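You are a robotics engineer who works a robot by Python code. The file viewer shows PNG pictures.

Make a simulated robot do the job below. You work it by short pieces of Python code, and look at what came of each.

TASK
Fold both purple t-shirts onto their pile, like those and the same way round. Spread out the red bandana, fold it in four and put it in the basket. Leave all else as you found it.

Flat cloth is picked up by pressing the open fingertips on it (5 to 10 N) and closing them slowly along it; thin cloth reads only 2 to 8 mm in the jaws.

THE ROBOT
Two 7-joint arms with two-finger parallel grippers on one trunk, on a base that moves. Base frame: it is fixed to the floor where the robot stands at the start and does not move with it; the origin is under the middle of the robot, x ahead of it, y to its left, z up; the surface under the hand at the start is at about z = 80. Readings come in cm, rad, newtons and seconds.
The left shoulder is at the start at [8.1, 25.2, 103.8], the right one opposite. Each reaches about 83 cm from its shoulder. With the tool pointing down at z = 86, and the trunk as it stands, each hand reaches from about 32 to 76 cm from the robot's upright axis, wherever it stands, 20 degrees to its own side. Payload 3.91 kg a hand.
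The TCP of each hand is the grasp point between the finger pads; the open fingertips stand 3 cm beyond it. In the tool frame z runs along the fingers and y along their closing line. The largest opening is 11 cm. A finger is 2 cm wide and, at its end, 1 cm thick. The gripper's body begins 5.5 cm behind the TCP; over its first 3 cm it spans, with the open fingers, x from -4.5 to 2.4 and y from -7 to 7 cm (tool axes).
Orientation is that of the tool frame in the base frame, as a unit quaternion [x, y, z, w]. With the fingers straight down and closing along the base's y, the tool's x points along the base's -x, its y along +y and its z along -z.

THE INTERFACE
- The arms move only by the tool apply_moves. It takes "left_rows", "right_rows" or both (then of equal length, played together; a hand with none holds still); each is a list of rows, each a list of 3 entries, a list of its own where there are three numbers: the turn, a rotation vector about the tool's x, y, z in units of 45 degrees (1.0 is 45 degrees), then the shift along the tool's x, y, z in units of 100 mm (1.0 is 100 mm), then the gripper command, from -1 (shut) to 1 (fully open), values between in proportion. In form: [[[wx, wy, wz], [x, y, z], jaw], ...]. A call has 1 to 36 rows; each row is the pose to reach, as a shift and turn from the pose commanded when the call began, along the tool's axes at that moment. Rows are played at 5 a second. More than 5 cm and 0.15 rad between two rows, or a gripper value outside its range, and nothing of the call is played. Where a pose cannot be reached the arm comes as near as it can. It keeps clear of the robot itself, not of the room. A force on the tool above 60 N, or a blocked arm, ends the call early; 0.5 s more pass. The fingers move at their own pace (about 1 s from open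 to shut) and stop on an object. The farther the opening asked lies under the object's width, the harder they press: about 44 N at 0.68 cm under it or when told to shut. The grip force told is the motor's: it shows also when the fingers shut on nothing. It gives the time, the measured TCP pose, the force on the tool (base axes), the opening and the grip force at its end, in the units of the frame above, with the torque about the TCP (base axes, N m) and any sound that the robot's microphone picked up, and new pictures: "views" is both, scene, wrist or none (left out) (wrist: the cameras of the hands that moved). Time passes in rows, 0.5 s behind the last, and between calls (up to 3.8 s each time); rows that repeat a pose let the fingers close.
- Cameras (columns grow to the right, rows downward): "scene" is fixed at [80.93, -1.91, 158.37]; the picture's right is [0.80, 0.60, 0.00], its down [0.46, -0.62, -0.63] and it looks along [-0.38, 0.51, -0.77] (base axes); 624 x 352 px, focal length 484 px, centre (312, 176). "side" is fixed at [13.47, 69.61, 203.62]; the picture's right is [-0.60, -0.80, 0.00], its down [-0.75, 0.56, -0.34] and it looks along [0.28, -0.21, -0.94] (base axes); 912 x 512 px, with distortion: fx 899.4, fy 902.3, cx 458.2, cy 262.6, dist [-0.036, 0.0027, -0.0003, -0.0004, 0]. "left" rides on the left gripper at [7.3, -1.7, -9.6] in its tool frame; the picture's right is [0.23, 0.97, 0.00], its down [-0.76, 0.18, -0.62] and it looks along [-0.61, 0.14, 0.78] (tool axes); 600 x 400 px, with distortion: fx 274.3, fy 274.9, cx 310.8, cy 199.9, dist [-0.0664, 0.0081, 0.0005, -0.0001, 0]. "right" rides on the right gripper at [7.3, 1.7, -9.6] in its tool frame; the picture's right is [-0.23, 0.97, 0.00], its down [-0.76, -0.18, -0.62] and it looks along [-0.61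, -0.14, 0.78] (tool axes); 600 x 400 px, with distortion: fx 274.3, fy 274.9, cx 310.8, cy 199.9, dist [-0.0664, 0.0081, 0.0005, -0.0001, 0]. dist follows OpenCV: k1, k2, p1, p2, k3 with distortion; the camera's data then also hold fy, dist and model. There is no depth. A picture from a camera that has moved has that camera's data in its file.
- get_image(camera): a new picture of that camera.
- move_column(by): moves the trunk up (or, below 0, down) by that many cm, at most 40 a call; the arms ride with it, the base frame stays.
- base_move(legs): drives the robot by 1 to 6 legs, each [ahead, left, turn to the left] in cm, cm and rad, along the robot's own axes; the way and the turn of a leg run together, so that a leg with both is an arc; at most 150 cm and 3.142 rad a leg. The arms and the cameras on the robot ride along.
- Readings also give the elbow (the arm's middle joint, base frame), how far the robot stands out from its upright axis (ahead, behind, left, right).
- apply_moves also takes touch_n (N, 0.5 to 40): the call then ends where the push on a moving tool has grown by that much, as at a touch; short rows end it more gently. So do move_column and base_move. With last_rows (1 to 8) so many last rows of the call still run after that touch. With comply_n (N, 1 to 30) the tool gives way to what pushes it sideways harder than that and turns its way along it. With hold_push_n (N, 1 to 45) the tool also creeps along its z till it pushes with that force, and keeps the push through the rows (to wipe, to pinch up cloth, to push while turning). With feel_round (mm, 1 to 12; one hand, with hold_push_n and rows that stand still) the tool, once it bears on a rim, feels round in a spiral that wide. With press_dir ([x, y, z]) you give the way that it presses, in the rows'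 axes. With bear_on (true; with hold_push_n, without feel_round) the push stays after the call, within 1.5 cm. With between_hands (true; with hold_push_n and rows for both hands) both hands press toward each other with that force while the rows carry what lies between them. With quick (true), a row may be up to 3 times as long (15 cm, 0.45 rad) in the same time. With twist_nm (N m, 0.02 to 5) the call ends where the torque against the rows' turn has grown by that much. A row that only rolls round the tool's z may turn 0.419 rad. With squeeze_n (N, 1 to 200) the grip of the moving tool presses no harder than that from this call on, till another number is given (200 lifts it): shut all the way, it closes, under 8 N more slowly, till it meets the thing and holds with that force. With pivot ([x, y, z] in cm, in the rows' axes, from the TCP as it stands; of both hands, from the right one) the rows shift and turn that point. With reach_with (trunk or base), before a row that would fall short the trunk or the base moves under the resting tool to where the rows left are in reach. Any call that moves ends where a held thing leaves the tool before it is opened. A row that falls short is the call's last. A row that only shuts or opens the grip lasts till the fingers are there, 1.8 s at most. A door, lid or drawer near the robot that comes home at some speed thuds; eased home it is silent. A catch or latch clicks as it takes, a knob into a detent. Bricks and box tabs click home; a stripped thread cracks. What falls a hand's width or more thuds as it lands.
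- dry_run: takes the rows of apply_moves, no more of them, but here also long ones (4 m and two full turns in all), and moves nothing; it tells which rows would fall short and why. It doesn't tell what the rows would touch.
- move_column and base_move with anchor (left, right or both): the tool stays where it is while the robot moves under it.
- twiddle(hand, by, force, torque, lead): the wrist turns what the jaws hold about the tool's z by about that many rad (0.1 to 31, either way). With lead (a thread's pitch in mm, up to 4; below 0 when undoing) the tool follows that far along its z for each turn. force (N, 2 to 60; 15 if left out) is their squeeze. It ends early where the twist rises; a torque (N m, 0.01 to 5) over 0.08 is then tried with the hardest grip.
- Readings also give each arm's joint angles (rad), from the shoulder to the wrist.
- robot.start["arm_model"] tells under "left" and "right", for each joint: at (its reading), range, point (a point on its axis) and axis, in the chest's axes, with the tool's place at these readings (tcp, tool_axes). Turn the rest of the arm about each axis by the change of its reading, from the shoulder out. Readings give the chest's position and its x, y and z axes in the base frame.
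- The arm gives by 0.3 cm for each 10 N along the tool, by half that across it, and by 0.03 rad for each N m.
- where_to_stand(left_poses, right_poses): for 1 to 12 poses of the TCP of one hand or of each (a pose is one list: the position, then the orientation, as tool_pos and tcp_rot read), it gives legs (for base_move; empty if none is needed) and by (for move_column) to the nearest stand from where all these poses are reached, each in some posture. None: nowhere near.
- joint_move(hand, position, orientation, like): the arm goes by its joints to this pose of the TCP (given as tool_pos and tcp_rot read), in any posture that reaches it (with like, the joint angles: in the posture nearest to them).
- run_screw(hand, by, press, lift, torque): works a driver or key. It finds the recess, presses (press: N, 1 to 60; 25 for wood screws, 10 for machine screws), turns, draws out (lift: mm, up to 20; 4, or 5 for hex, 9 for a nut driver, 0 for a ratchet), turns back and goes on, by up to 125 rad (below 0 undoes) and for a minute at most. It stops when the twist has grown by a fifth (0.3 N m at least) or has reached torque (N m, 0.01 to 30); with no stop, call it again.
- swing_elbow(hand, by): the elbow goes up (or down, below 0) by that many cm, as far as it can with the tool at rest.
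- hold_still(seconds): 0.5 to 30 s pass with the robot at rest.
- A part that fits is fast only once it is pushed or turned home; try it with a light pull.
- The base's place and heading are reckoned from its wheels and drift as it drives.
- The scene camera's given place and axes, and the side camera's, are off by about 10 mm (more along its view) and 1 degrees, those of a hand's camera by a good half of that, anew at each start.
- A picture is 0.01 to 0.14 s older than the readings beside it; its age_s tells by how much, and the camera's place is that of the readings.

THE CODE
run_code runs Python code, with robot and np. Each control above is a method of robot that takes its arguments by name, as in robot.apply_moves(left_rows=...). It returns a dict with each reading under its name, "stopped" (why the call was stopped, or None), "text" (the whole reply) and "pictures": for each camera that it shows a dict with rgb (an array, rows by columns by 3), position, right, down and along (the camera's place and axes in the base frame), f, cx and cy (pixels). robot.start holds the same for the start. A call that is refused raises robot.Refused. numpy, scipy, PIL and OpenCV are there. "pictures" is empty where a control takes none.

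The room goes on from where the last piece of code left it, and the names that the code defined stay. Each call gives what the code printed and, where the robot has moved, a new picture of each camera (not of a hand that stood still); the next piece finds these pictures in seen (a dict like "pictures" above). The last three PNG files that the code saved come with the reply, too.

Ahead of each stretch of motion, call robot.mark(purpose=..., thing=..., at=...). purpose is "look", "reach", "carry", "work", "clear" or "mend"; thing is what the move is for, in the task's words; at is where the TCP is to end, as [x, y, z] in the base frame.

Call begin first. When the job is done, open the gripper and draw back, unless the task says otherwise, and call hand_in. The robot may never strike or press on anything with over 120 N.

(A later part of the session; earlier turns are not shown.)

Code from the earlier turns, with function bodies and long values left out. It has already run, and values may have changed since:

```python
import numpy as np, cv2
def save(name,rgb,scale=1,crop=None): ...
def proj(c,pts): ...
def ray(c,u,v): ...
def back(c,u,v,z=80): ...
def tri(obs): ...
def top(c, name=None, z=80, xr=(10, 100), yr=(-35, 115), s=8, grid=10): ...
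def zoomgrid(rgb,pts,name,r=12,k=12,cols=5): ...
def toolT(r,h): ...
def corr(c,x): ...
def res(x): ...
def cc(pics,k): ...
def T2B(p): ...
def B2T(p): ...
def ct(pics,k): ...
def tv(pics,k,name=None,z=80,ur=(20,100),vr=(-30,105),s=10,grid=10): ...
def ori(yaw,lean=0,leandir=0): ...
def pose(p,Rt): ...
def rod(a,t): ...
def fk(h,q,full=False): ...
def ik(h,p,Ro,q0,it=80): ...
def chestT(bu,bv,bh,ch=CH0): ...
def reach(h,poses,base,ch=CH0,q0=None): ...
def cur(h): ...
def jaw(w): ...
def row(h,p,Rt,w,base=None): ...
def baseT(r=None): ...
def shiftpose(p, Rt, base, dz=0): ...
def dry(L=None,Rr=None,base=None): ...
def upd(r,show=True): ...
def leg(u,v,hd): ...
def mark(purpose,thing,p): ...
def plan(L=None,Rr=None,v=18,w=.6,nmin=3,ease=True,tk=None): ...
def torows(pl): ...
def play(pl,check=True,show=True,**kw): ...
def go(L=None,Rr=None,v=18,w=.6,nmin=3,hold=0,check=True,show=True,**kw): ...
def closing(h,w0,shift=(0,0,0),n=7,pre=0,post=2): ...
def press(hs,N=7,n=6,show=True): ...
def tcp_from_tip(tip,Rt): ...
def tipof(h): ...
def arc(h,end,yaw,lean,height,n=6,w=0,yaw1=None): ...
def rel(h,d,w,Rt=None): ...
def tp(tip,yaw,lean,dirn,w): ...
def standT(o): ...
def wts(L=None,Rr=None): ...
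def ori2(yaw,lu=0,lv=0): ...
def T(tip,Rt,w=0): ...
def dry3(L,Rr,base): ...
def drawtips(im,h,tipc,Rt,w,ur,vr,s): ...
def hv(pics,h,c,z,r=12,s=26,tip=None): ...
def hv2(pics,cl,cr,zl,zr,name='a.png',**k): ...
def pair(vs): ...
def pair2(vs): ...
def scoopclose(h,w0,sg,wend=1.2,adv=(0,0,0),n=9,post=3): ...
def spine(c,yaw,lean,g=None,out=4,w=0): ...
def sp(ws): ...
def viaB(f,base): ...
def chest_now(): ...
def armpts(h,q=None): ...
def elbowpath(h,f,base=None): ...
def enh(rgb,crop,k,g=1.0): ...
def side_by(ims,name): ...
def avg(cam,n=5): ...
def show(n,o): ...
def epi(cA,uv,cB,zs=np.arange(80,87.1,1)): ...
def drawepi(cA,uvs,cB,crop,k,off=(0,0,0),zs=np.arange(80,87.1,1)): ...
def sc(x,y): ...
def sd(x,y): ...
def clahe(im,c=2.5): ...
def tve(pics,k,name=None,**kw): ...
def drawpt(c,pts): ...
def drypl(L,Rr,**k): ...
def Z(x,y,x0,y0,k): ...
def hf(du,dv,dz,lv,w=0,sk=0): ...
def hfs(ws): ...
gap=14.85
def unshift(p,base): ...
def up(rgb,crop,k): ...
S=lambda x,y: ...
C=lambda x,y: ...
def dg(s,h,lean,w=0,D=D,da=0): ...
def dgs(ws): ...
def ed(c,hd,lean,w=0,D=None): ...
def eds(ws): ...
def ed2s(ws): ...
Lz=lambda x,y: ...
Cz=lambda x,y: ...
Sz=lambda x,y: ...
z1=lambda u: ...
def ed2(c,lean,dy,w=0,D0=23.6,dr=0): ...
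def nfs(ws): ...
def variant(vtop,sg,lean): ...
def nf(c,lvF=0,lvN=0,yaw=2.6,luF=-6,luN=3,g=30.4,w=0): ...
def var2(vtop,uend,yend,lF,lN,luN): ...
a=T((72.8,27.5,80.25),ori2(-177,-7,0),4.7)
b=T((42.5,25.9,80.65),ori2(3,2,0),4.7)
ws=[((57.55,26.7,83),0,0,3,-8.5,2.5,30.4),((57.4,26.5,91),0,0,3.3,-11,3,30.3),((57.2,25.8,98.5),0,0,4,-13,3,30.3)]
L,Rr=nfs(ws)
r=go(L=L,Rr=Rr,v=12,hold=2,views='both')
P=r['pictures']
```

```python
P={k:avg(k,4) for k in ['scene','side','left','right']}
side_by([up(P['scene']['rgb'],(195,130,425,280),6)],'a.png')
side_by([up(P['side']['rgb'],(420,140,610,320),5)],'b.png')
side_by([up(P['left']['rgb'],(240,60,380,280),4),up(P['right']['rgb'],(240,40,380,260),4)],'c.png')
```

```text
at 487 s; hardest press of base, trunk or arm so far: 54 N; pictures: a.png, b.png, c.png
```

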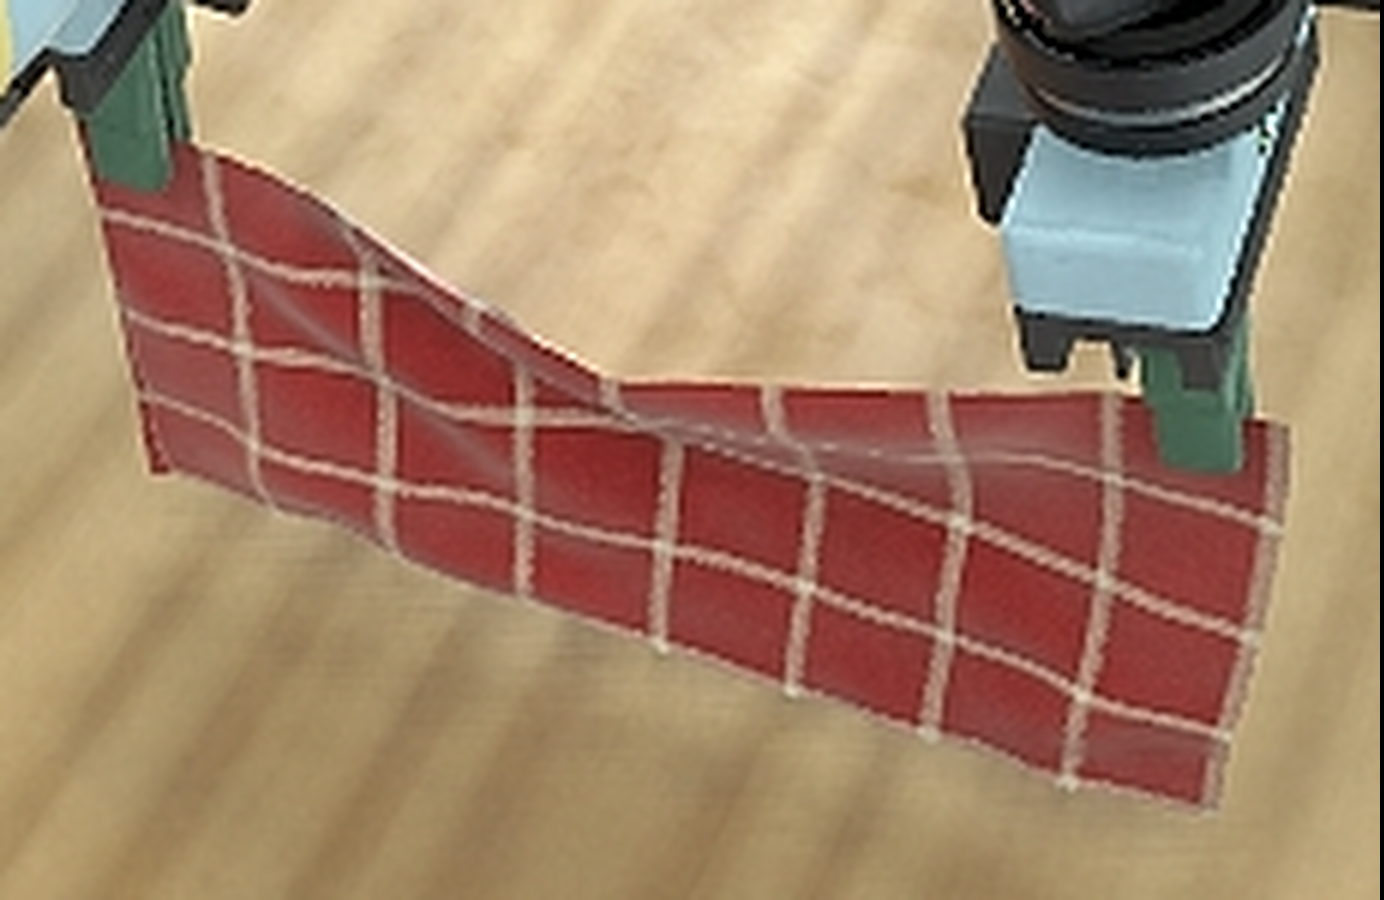

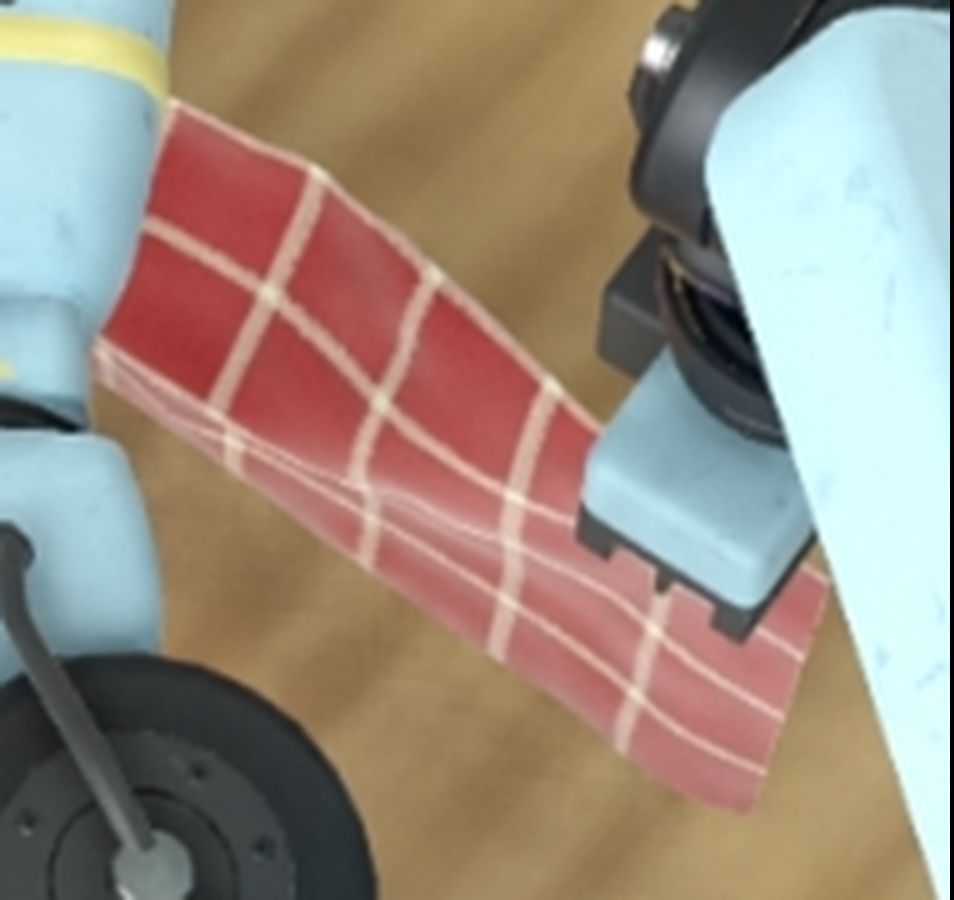

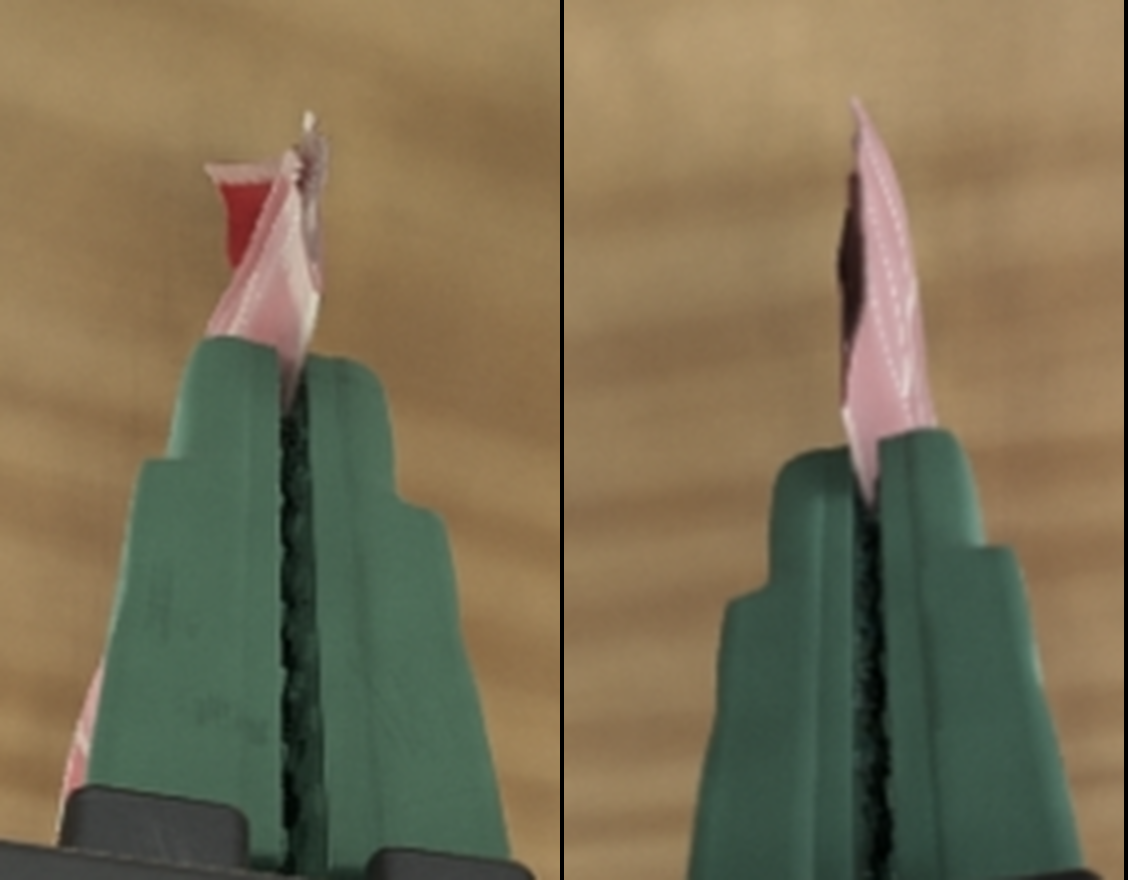

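```python
cl=ct(P,'left');cs=ct(P,'scene');cd=ct(P,'side');cr=ct(P,'right')
print(tipof('left'),tipof('right'),cl['position'])
def zp(x,y,x0,y0,k): return Z(x,y,x0,y0,k)
# scene: right half's corners, on plane v=25.2 (true)
def onv(c,uv,v):
    d=ray(c,*uv);p=np.array(c['position']);return (p+d*(v-p[1])/d[1]).round(1)
for n,xy,v in [('far bottom',(1212,808),25.3),('near bottom',(155,470),23.2),('mid bottom',(660,650),24.3),('far top',(1288,425),25.3),('mid spine',(610,382),21)]:
    print(n,onv(cs,zp(*xy,195,130,6),v))
print('mid spine',tri([(cs,*zp(612,384,195,130,6)),(cd,*zp(318,175,420,140,5))]))
print('near bottom',tri([(cs,*zp(155,470,195,130,6)),(cd,*zp(750,812,420,140,5))]))
for z in (97,94,90,87,85,83):
    q=proj(cl,[74.7,26.9,z]);print(z,((q-[240,60]+.5)*4).round())
for xy in [(310,115),(292,150),(210,168)]:
    print([back(cl,*zp(*xy,240,60,4),z).round(1).tolist() for z in (80,83,85,87)])
side_by([up(P['left']['rgb'],(280,75,340,160),11)],'a.png')
```

```text
[72.40460586 26.826473   97.90214531] [42.11150065 24.64454092 98.47476068] [ 76.91568737  28.7630499  111.08546785]
far bottom [75.9 25.3 81.3]
near bottom [40.6 23.2 82.2]
mid bottom [58.1 24.3 80.6]
far top [ 75.2  25.3 100.2]
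mid spine [58.3 21.  98.5]
mid spine (array([57.97114983, 21.85502596, 97.23626217]), [np.float64(0.01811918756399297), np.float64(0.018119187564003117)])
near bottom (array([40.3809754 , 23.39316423, 81.79311292]), [np.float64(0.07422772955480286), np.float64(0.07422772955481836)])
97 [311. 241.]
94 [296. 204.]
90 [281. 169.]
87 [273. 150.]
85 [269. 140.]
83 [265. 131.]
[[75.2, 25.7, 80.0], [75.4, 26.0, 83.0], [75.5, 26.2, 85.0], [75.6, 26.4, 87.0]]
[[74.2, 25.9, 80.0], [74.5, 26.1, 83.0], [74.6, 26.3, 85.0], [74.8, 26.5, 87.0]]
[[73.1, 27.9, 80.0], [73.5, 27.9, 83.0], [73.7, 28.0, 85.0], [74.0, 28.1, 87.0]]
at 487 s; hardest press of base, trunk or arm so far: 54 N; pictures: a.png
```

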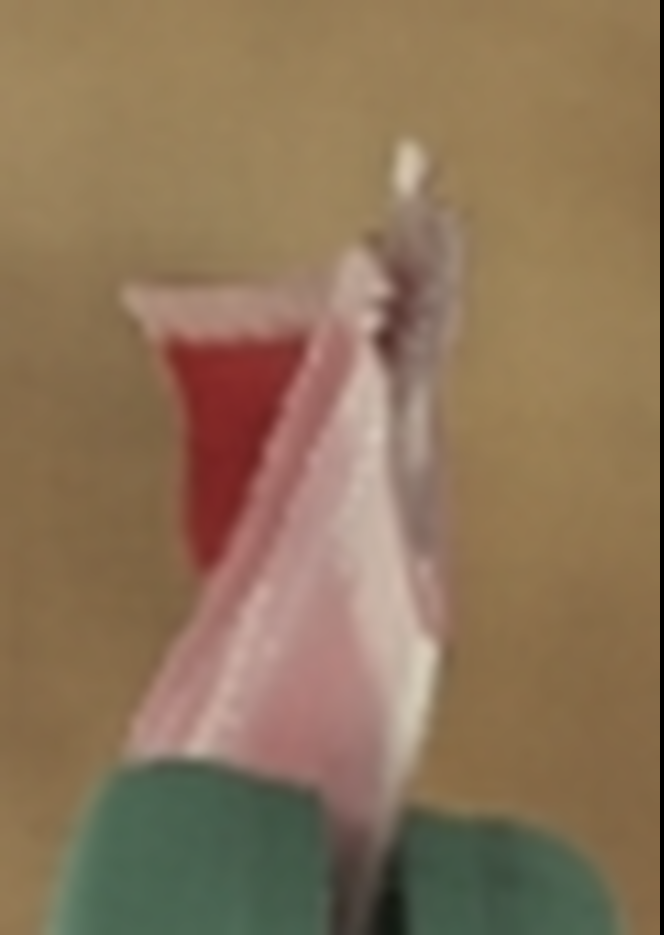

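```python
ws=[((57.0,27.0,99.0),18,3,5,-12,2,31.2)]
L,Rr=nfs(ws)
mark('work','red bandana',L[-1][0])
r=go(L=L,Rr=Rr,v=6,w=.4,hold=2,views='both')
P={k:avg(k,4) for k in ['scene','side','left','right']}
side_by([up(P['scene']['rgb'],(195,120,425,280),5)],'a.png')
side_by([up(P['left']['rgb'],(180,40,400,280),5)],'b.png')
```

```text
t=489.3 stopped=None base=[5.5, 27.2, -0.1]
 left: [71.94, 29.32, 101.48] w=0.2 gf=43.5 F=[0.1, -0.6, 0.1] q=[2.14, 0.19, -1.53, 1.01, 1.67, -1.3, -2.2]
 right: [41.51, 25.81, 102.25] w=0.2 gf=43.7 F=[0.4, -0.2, -0.9] q=[2.3, 0.27, -1.54, 1.99, 1.86, -1.61, 1.63]
  > left joints allow a turn about the tool's z of: [0.698, -5.236]
  > right joints allow a turn about the tool's z of: [1.745, -4.712]
  > hardest press of base, trunk or arm so far: 54 N
  > stops so far: 1
at 489 s; hardest press of base, trunk or arm so far: 54 N; pictures: scene, right, left, side, a.png, b.png
```

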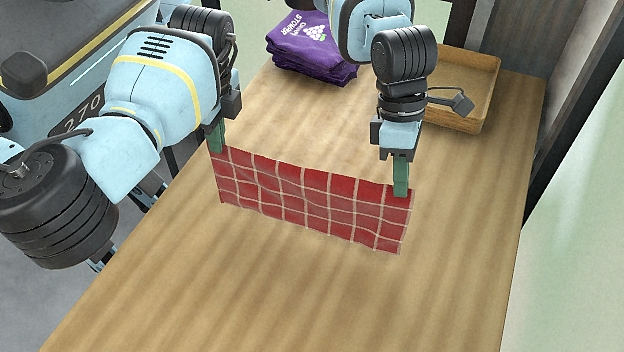

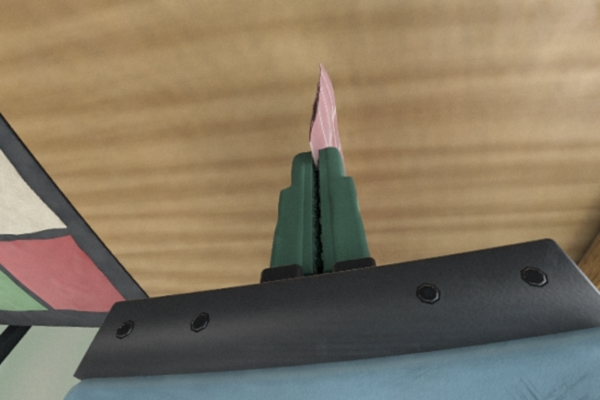

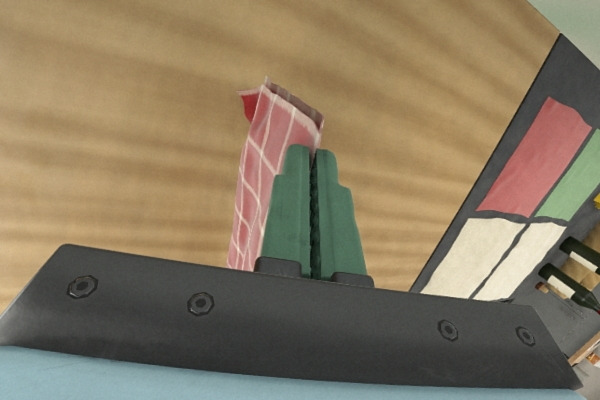

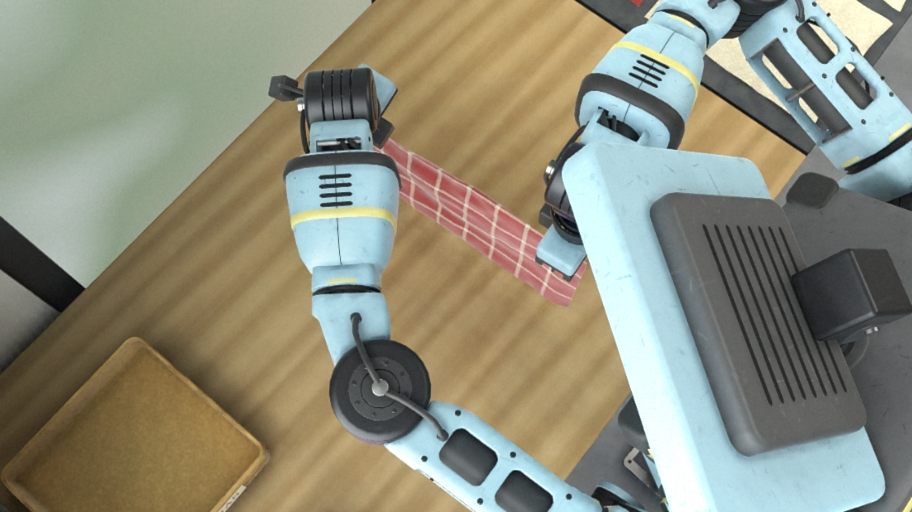

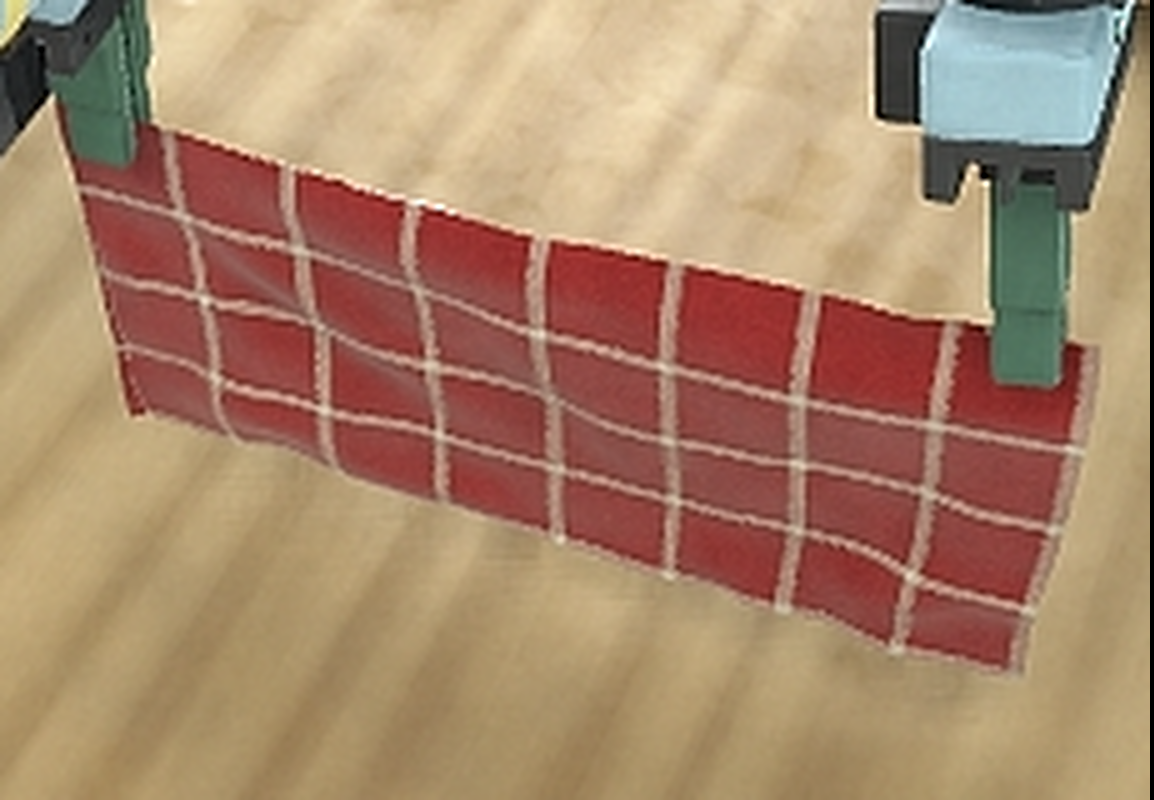

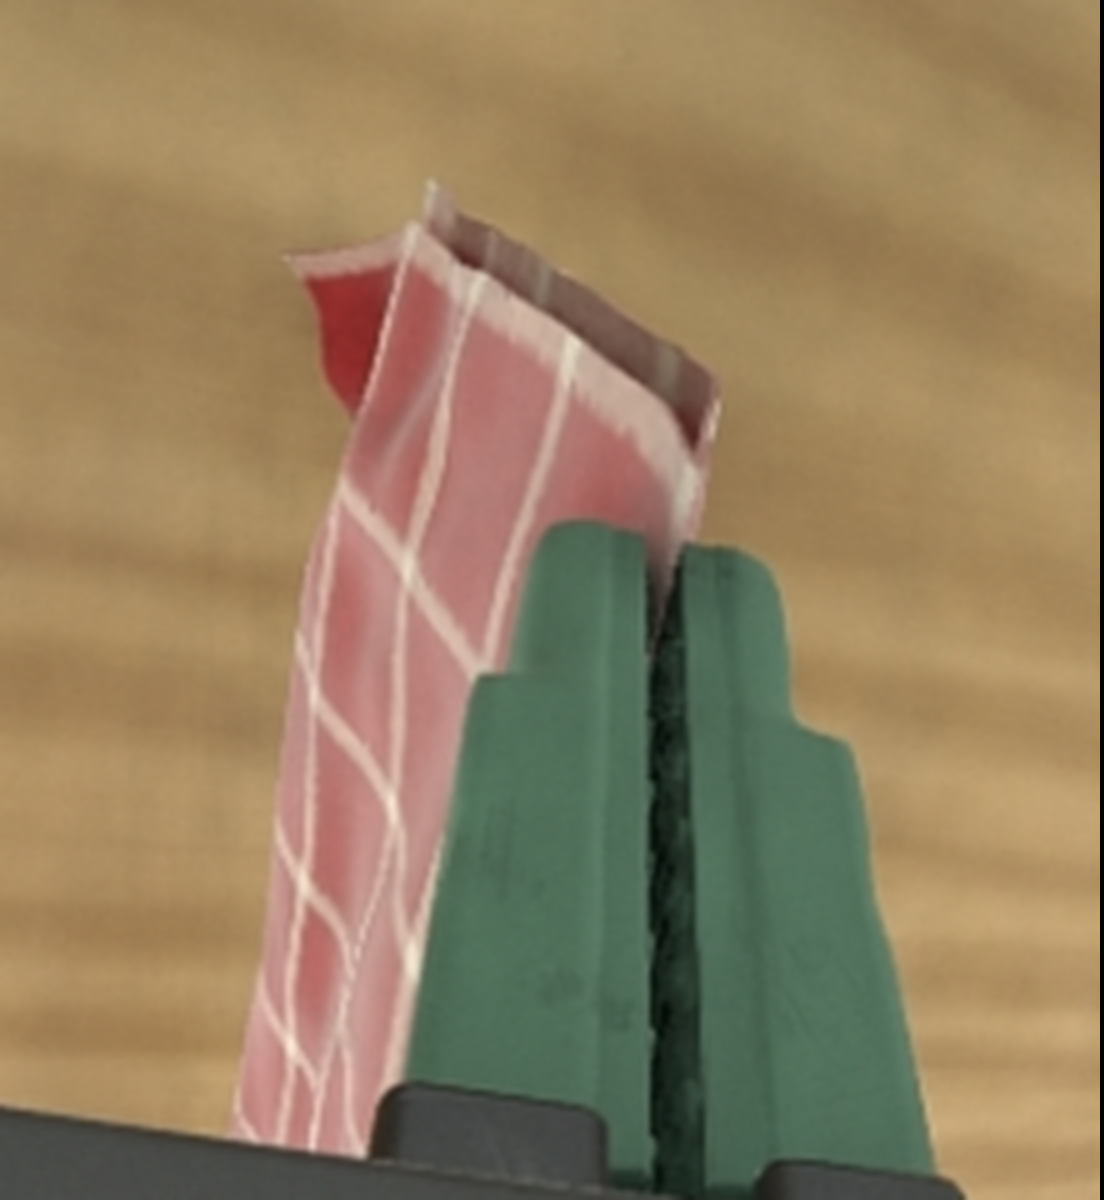

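```python
for vt,ue,ye,lF,lN,luF in [(44,56.2,2,-10,-20,-12),(46,56.2,2,-12,-20,-12),(46,56.2,5,-15,-20,-15),(48,56.2,3,-15,-20,-12),(46,55.5,3,-15,-20,-15)]:
    ws=[((56.8,36,99.3),8,-3,4,-11,2,31.2),((56.5,vt,98.7),0,-12,ye,-10,2,31.2),((ue,vt-8,90),lF*.6,lN*.8,ye,luF,3,31.2),((ue,vt-16.5,81.2),lF,lN,ye,luF,4,31.2),((ue,vt-19,85),lF*.6,lN,ye,luF,4,31.2)]
    L,Rr=nfs(ws);print((vt,ue,ye,lF,lN,luF),dry3(L,Rr,None)[:160])
```

```text
(44, 56.2, 2, -10, -20, -12) every row is in reach
(46, 56.2, 2, -12, -20, -12) every row is in reach
(46, 56.2, 5, -15, -20, -15) every row is in reach
(48, 56.2, 3, -15, -20, -12) every row is in reach
(46, 55.5, 3, -15, -20, -15) every row is in reach
at 489 s; hardest press of base, trunk or arm so far: 54 N; pictures: scene, side
```

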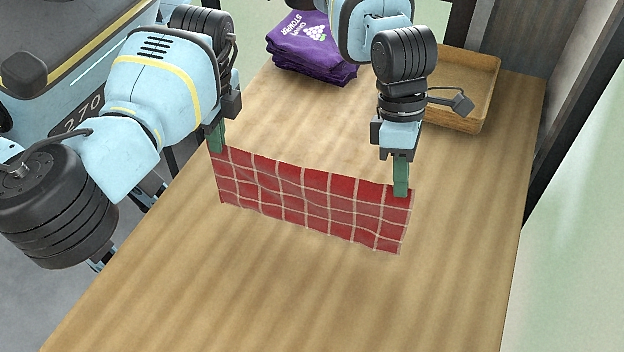

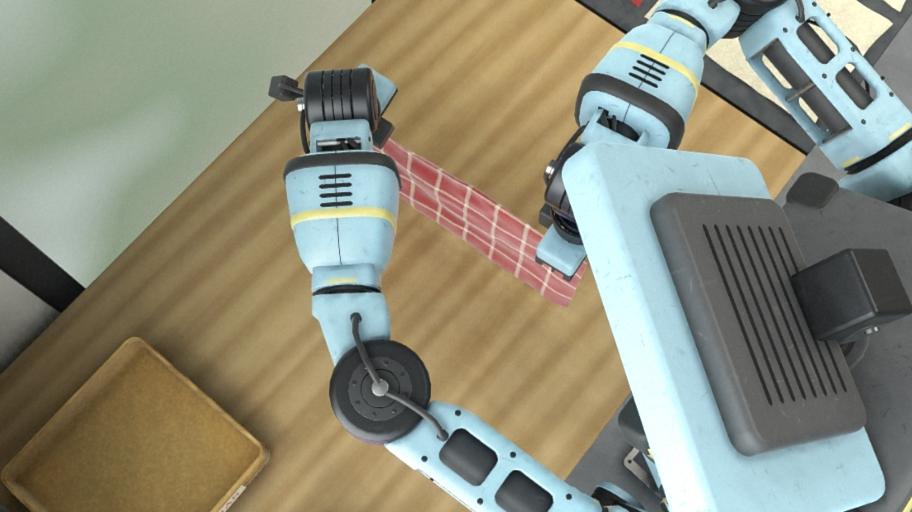

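```python
ws=[((56.8,36,99.3),8,-3,4,-11,2,31.2),((56.4,46,98.0),0,-11,2,-10,2,31.2),((56.3,43.6,95.2),-2,-12,2,-10.5,2,31.2),((56.3,36.7,88.8),-8,-16,2,-11,3,31.2),((56.3,28.6,81.2),-14,-20,2,-12,4,31.1)]
L,Rr=nfs(ws)
pl=plan(L,Rr,tk=[0,.7,1.6,2.3,3.5,5.0])
mark('work','red bandana',L[-1][0])
r=play(pl,views='both')
P={k:avg(k,3) for k in ['scene','side']}
side_by([tv(P,'side',z=80.2,ur=(34,80),vr=(16,56),s=14,grid=5),tv(P,'scene',z=80.2,ur=(34,80),vr=(16,56),s=14,grid=5)],'a.png')
```

```text
t=494.9 stopped=None base=[5.5, 27.2, -0.1]
 left: [71.22, 28.41, 83.8] w=0.2 gf=44.5 F=[0.3, -0.2, 0.1] q=[1.94, -0.2, -1.83, 0.57, 1.38, -1.38, -2.29]
 right: [41.0, 27.05, 84.25] w=0.2 gf=44.6 F=[0.1, -0.2, -0.9] q=[1.93, 0.44, -1.8, 2.09, 1.38, -1.03, 1.62]
  > left joints allow a turn about the tool's z of: [0.698, -5.236]
  > right joints allow a turn about the tool's z of: [1.396, -4.712]
  > hardest press of base, trunk or arm so far: 54 N
  > stops so far: 1
at 495 s; hardest press of base, trunk or arm so far: 54 N; pictures: scene, right, left, side, a.png
```

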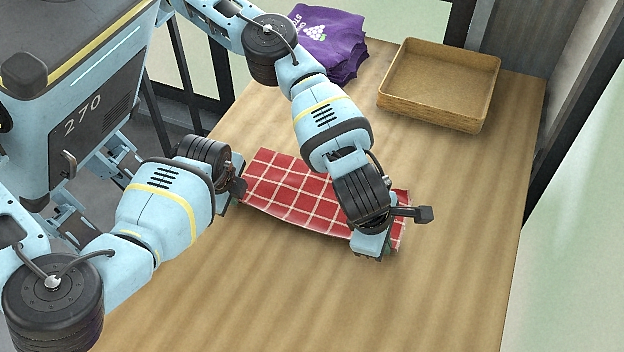

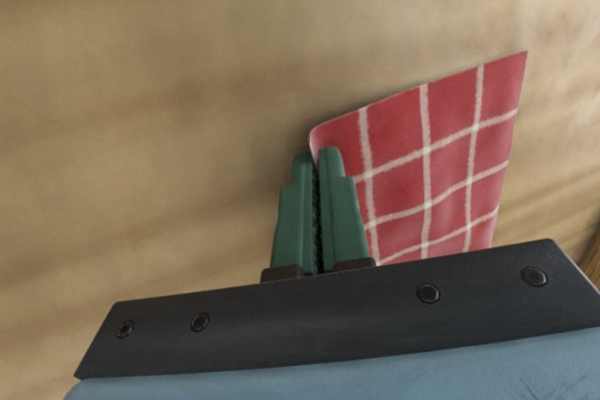

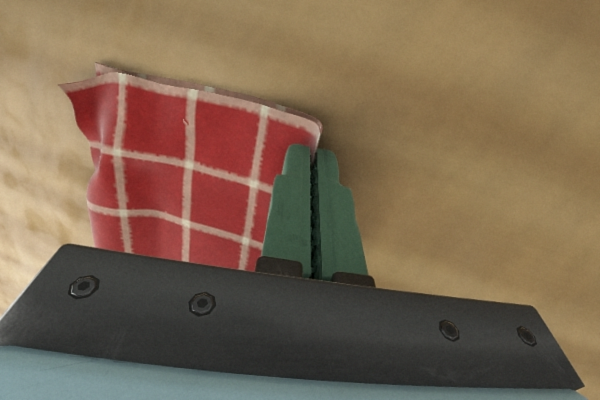

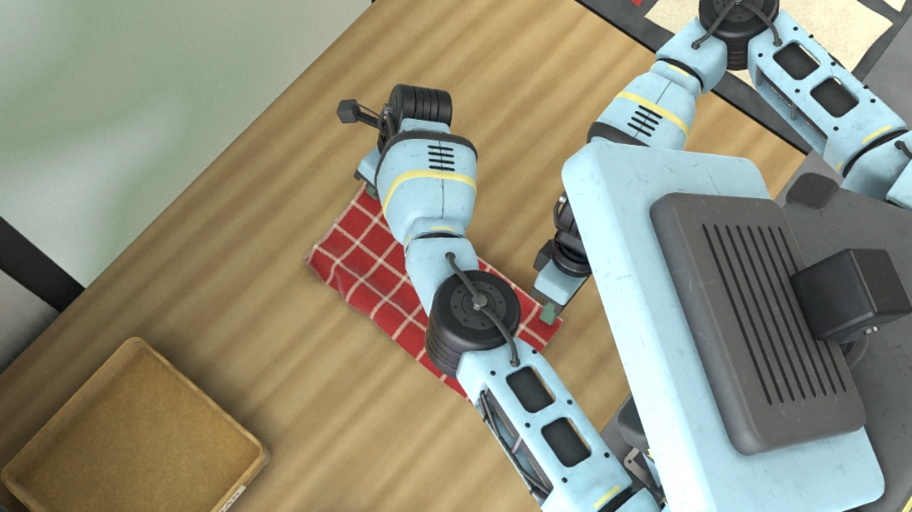

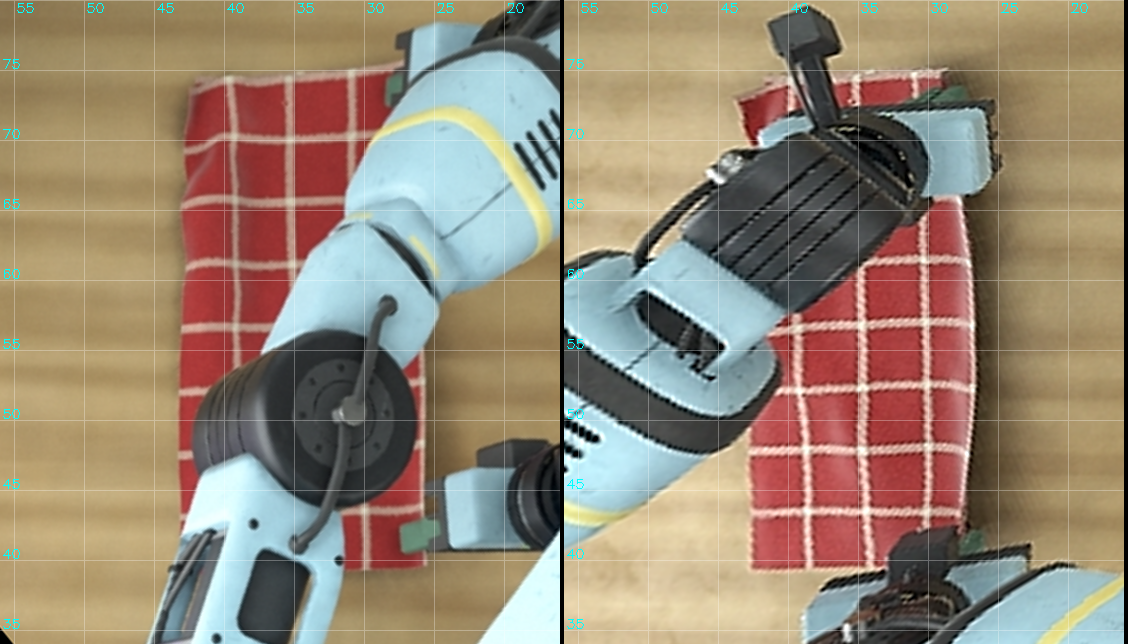

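```python
print('old gap',gap)
tl,tr=tipof('left'),tipof('right');Rl,Rq=cur('left')[1],cur('right')[1]
L1=[T(tl+[0,-1.2,.3],Rl,3.2),T(tl+[0,-1.6,2.2],Rl,4.0),T(tl+[-1,-1,5.5],ori2(-172,-10,-8),4.7)]
R1=[T(tr+[0,-1.2,.3],Rq,3.2),T(tr+[0,-1.6,2.2],Rq,4.0),T(tr+[.3,-1.6,5.5],ori2(8,3,-15),4.7)]
gap=13.0
a,b=spine((55.7,36.2,84.2),0,0,out=5,w=4.7)
L2=[T((63,38,87),ori2(-130,-4,3),4.7),a];R2=[T((48,26.5,87),ori2(50,1,-10),4.7),b]
print(dry3(L1+L2,R1+R2,None))
for out in (3,5,8):
    L,Rr=sp([dict(c=(55.7,36.2,84),yaw=0,lean=0,out=out),dict(c=(55.7,36.2,79.9),yaw=0,lean=0,out=out),dict(c=(55.7,36.2,100),yaw=0,lean=0,out=out)]);print(out,dry3(L,Rr,None)[:200])
```

```text
old gap 14.85
every row is in reach
3 every row is in reach
5 every row is in reach
8 every row is in reach
at 495 s; hardest press of base, trunk or arm so far: 54 N; pictures: scene, side
```

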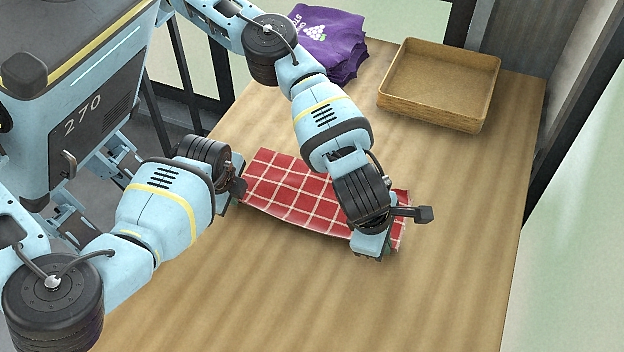

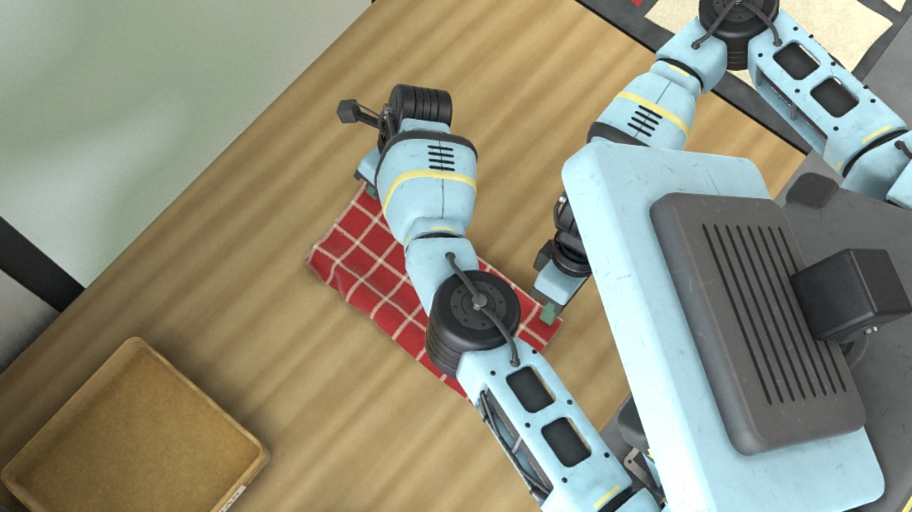

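```python
mark('clear','red bandana',L1[-1][0])
pl=plan(L1,R1,tk=[0,.9,1.5,2.1])
r=play(pl,views='both')
P={k:avg(k,3) for k in ['scene','side']}
side_by([tv(P,'side',z=80.2,ur=(34,80),vr=(16,56),s=14,grid=5),tv(P,'scene',z=80.2,ur=(34,80),vr=(16,56),s=14,grid=5)],'a.png')
```

```text
t=498.0 stopped=None base=[5.5, 27.2, -0.1]
 left: [70.31, 27.8, 89.4] w=4.79 gf=0.1 F=[0.3, -0.4, 0.1] q=[2.04, -0.09, -1.77, 0.77, 1.48, -1.42, -2.12]
 right: [41.22, 25.77, 89.82] w=4.62 gf=0.1 F=[-0.1, -0.2, -0.6] q=[2.06, 0.44, -1.74, 2.14, 1.51, -1.17, 1.55]
  > left joints allow a turn about the tool's z of: [0.873, -5.061]
  > right joints allow a turn about the tool's z of: [1.396, -4.538]
  > hardest press of base, trunk or arm so far: 54 N
  > stops so far: 1
at 498 s; hardest press of base, trunk or arm so far: 54 N; pictures: scene, right, left, side, a.png
```

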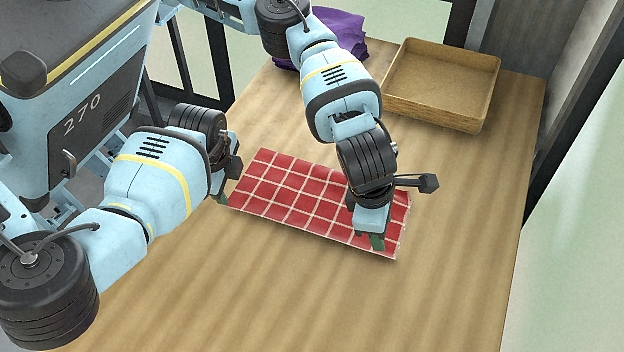

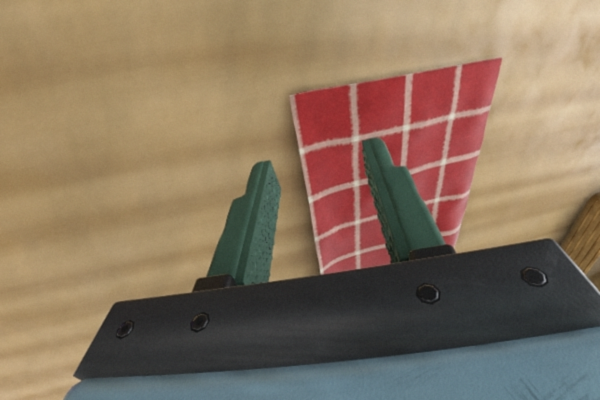

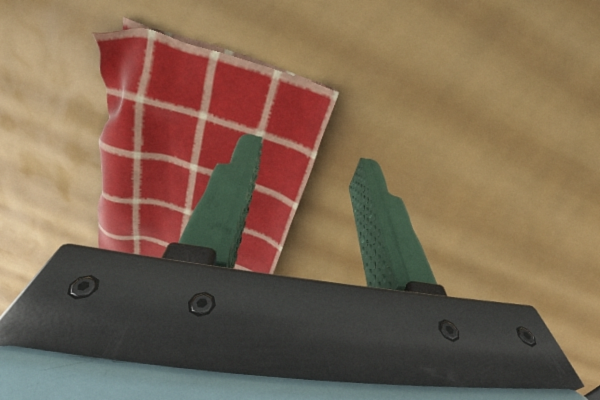

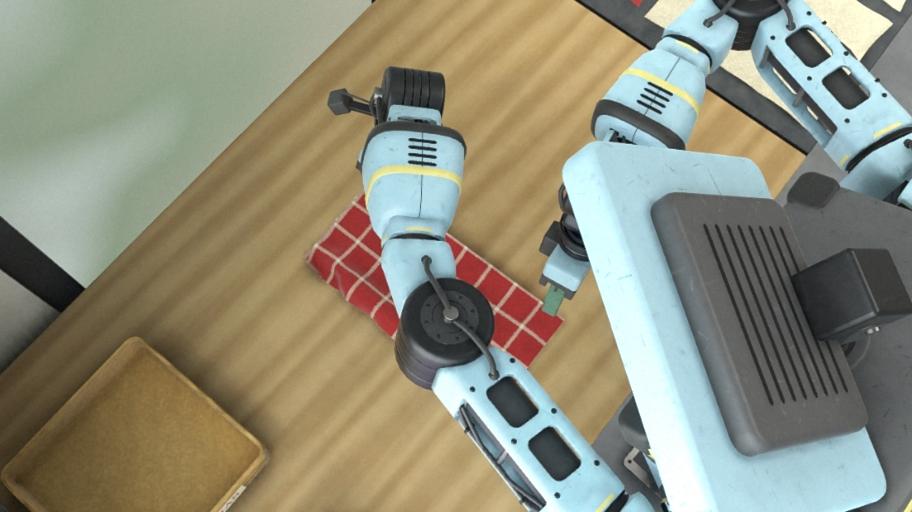

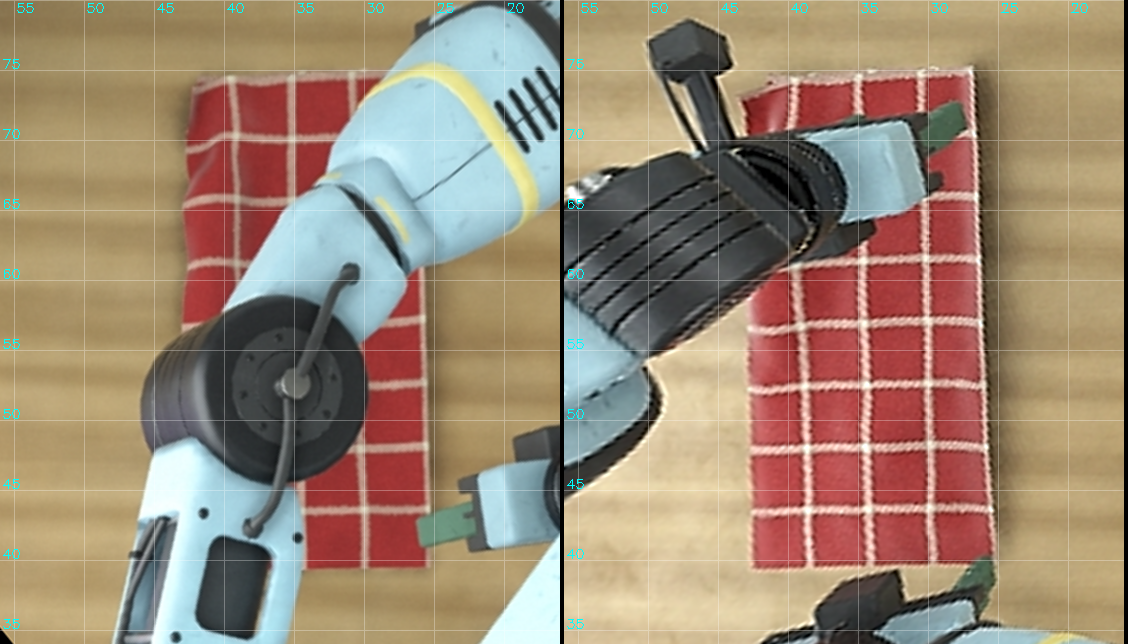

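```python
gap=13.0
a,b=spine((55.9,35.9,83.8),2,0,out=4,w=4.7)
L2=[T((63,37,86.5),ori2(-130,-4,0),4.7),a];R2=[T((48.5,27,86.5),ori2(50,1,-9),4.7),b]
mark('reach','red bandana',a[0])
r=go(L=L2,Rr=R2,v=18,w=.7,hold=1,views='both')
P=r['pictures']
hv2(P,(55.7,42),(56,29.5),80.2,80.2,'a.png',r=9,s=36)
```

```text
t=501.0 stopped=None base=[5.5, 27.2, -0.1]
 left: [55.65, 42.55, 86.77] w=4.79 gf=0.1 F=[0.3, -0.5, -0.1] q=[2.02, 0.65, -1.72, 1.78, 1.53, -1.35, -0.4]
 right: [56.15, 29.17, 86.96] w=4.62 gf=0.0 F=[-0.1, -0.2, -0.4] q=[2.04, 0.16, -1.76, 1.46, 1.6, -1.31, -0.31]
  > left joints allow a turn about the tool's z of: [2.443, -3.316]
  > right joints allow a turn about the tool's z of: [3.316, -2.618]
  > hardest press of base, trunk or arm so far: 54 N
  > stops so far: 1
at 501 s; hardest press of base, trunk or arm so far: 54 N; pictures: scene, right, left, side, a.png
```

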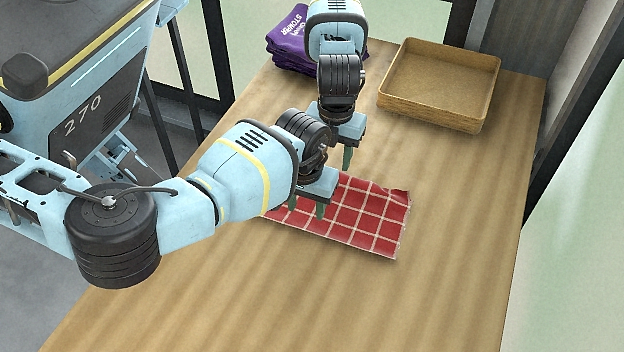

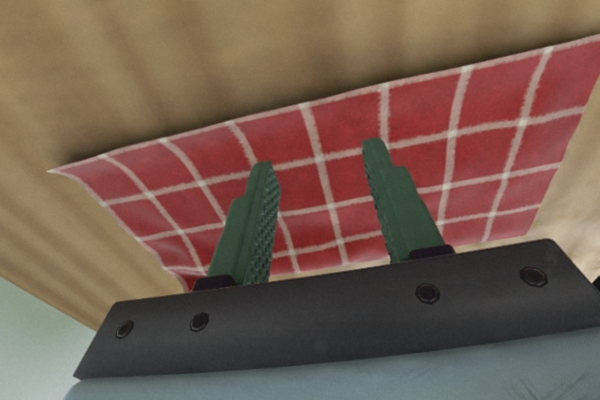

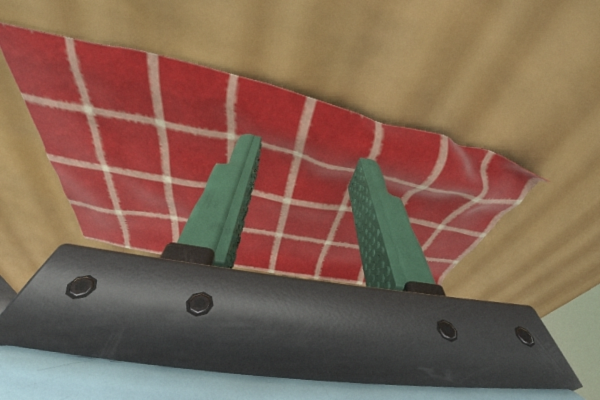

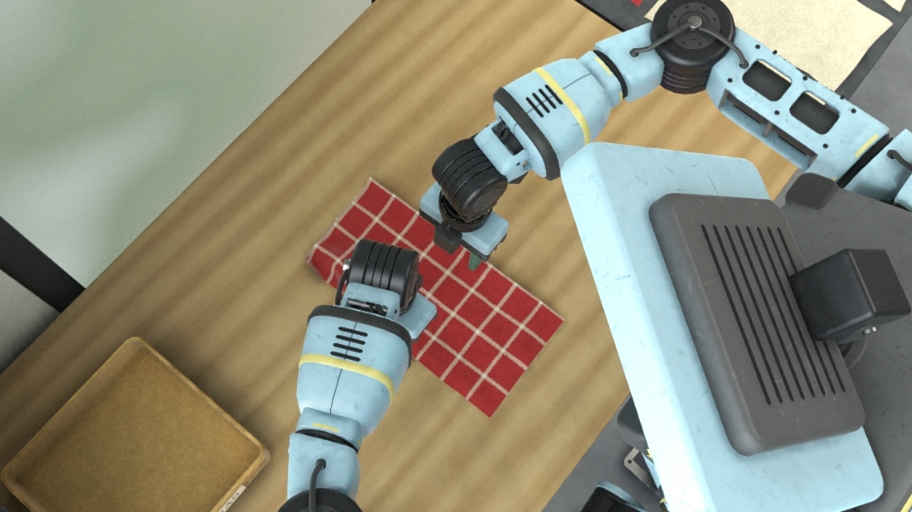

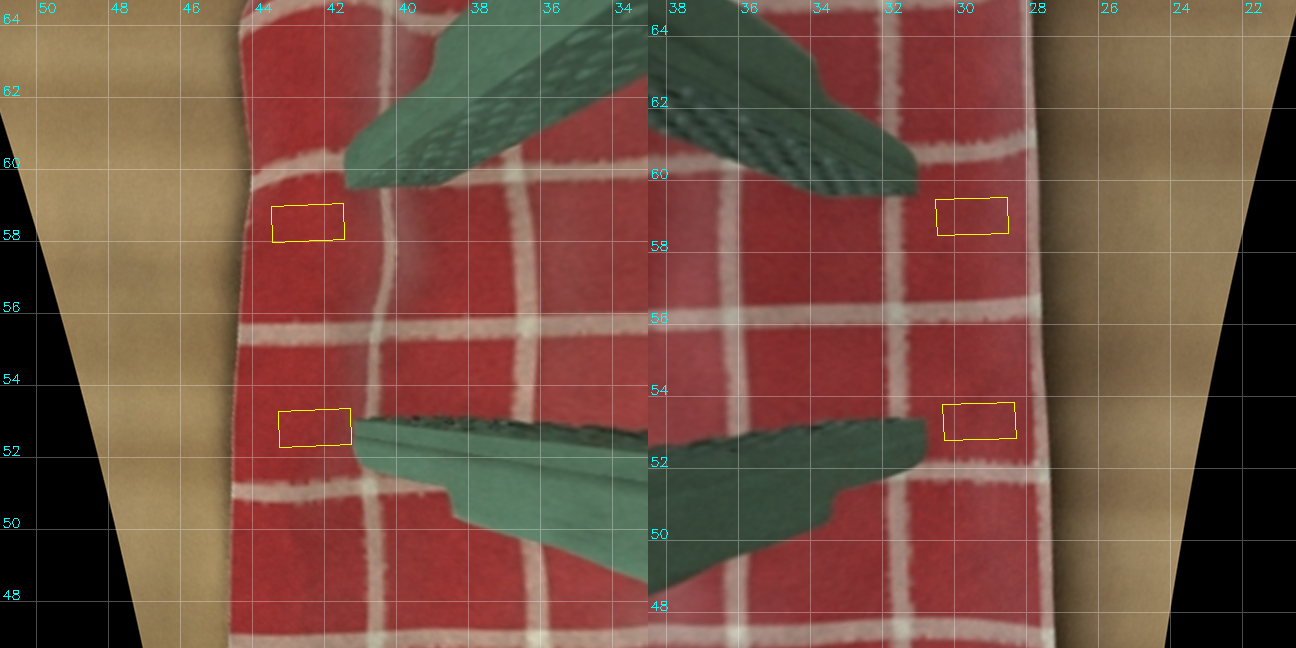

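```python
a=T((55.4,41.8,80.55),ori2(-88,0,4),4.7);b=T((56.15,29.55,80.85),ori2(92,0,-4),4.7)
mark('reach','red bandana',a[0])
r=go(L=[a],Rr=[b],v=8,show=False)
r=press(['left','right'],8,6)
r=play({h:closing(h,4.7,(0,0,0),n=10,post=3) for h in('left','right')},check=False,hold_push_n=8,views='wrist')
print(tipof('left'),tipof('right'))
P=r['pictures']
side_by([up(P['left']['rgb'],(200,60,440,280),3),up(P['right']['rgb'],(200,60,440,280),3)],'a.png')
```

```text
t=503.7 stopped=None base=[5.5, 27.2, -0.1]
 left: [55.49, 41.94, 82.73] w=4.69 gf=0.2 F=[0.3, -1.0, 8.7] q=[1.94, 0.62, -1.74, 1.74, 1.47, -1.28, -0.4]
 right: [56.21, 29.37, 83.16] w=4.62 gf=0.0 F=[-0.3, -1.3, 8.3] q=[1.98, 0.14, -1.8, 1.41, 1.56, -1.25, -0.32]
  > left joints allow a turn about the tool's z of: [2.618, -3.316]
  > right joints allow a turn about the tool's z of: [3.316, -2.618]
  > hardest press of base, trunk or arm so far: 54 N
  > stops so far: 1
t=508.5 stopped=None base=[5.5, 27.2, -0.1]
 left: [55.46, 41.88, 82.72] w=0.2 gf=44.1 F=[0.6, -1.0, 8.1] q=[1.94, 0.62, -1.74, 1.74, 1.46, -1.29, -0.39]
 right: [56.19, 29.42, 83.16] w=0.2 gf=44.5 F=[1.2, -0.1, 6.5] q=[1.98, 0.14, -1.8, 1.42, 1.56, -1.26, -0.32]
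  > left joints allow a turn about the tool's z of: [2.618, -3.316]
  > right joints allow a turn about the tool's z of: [3.316, -2.618]
  > hardest press of base, trunk or arm so far: 54 N
  > stops so far: 1
[55.46442174 41.66767384 79.72734968] [56.18655478 29.62883914 80.16728058]
at 509 s; hardest press of base, trunk or arm so far: 54 N; pictures: scene, right, left, side, a.png
```

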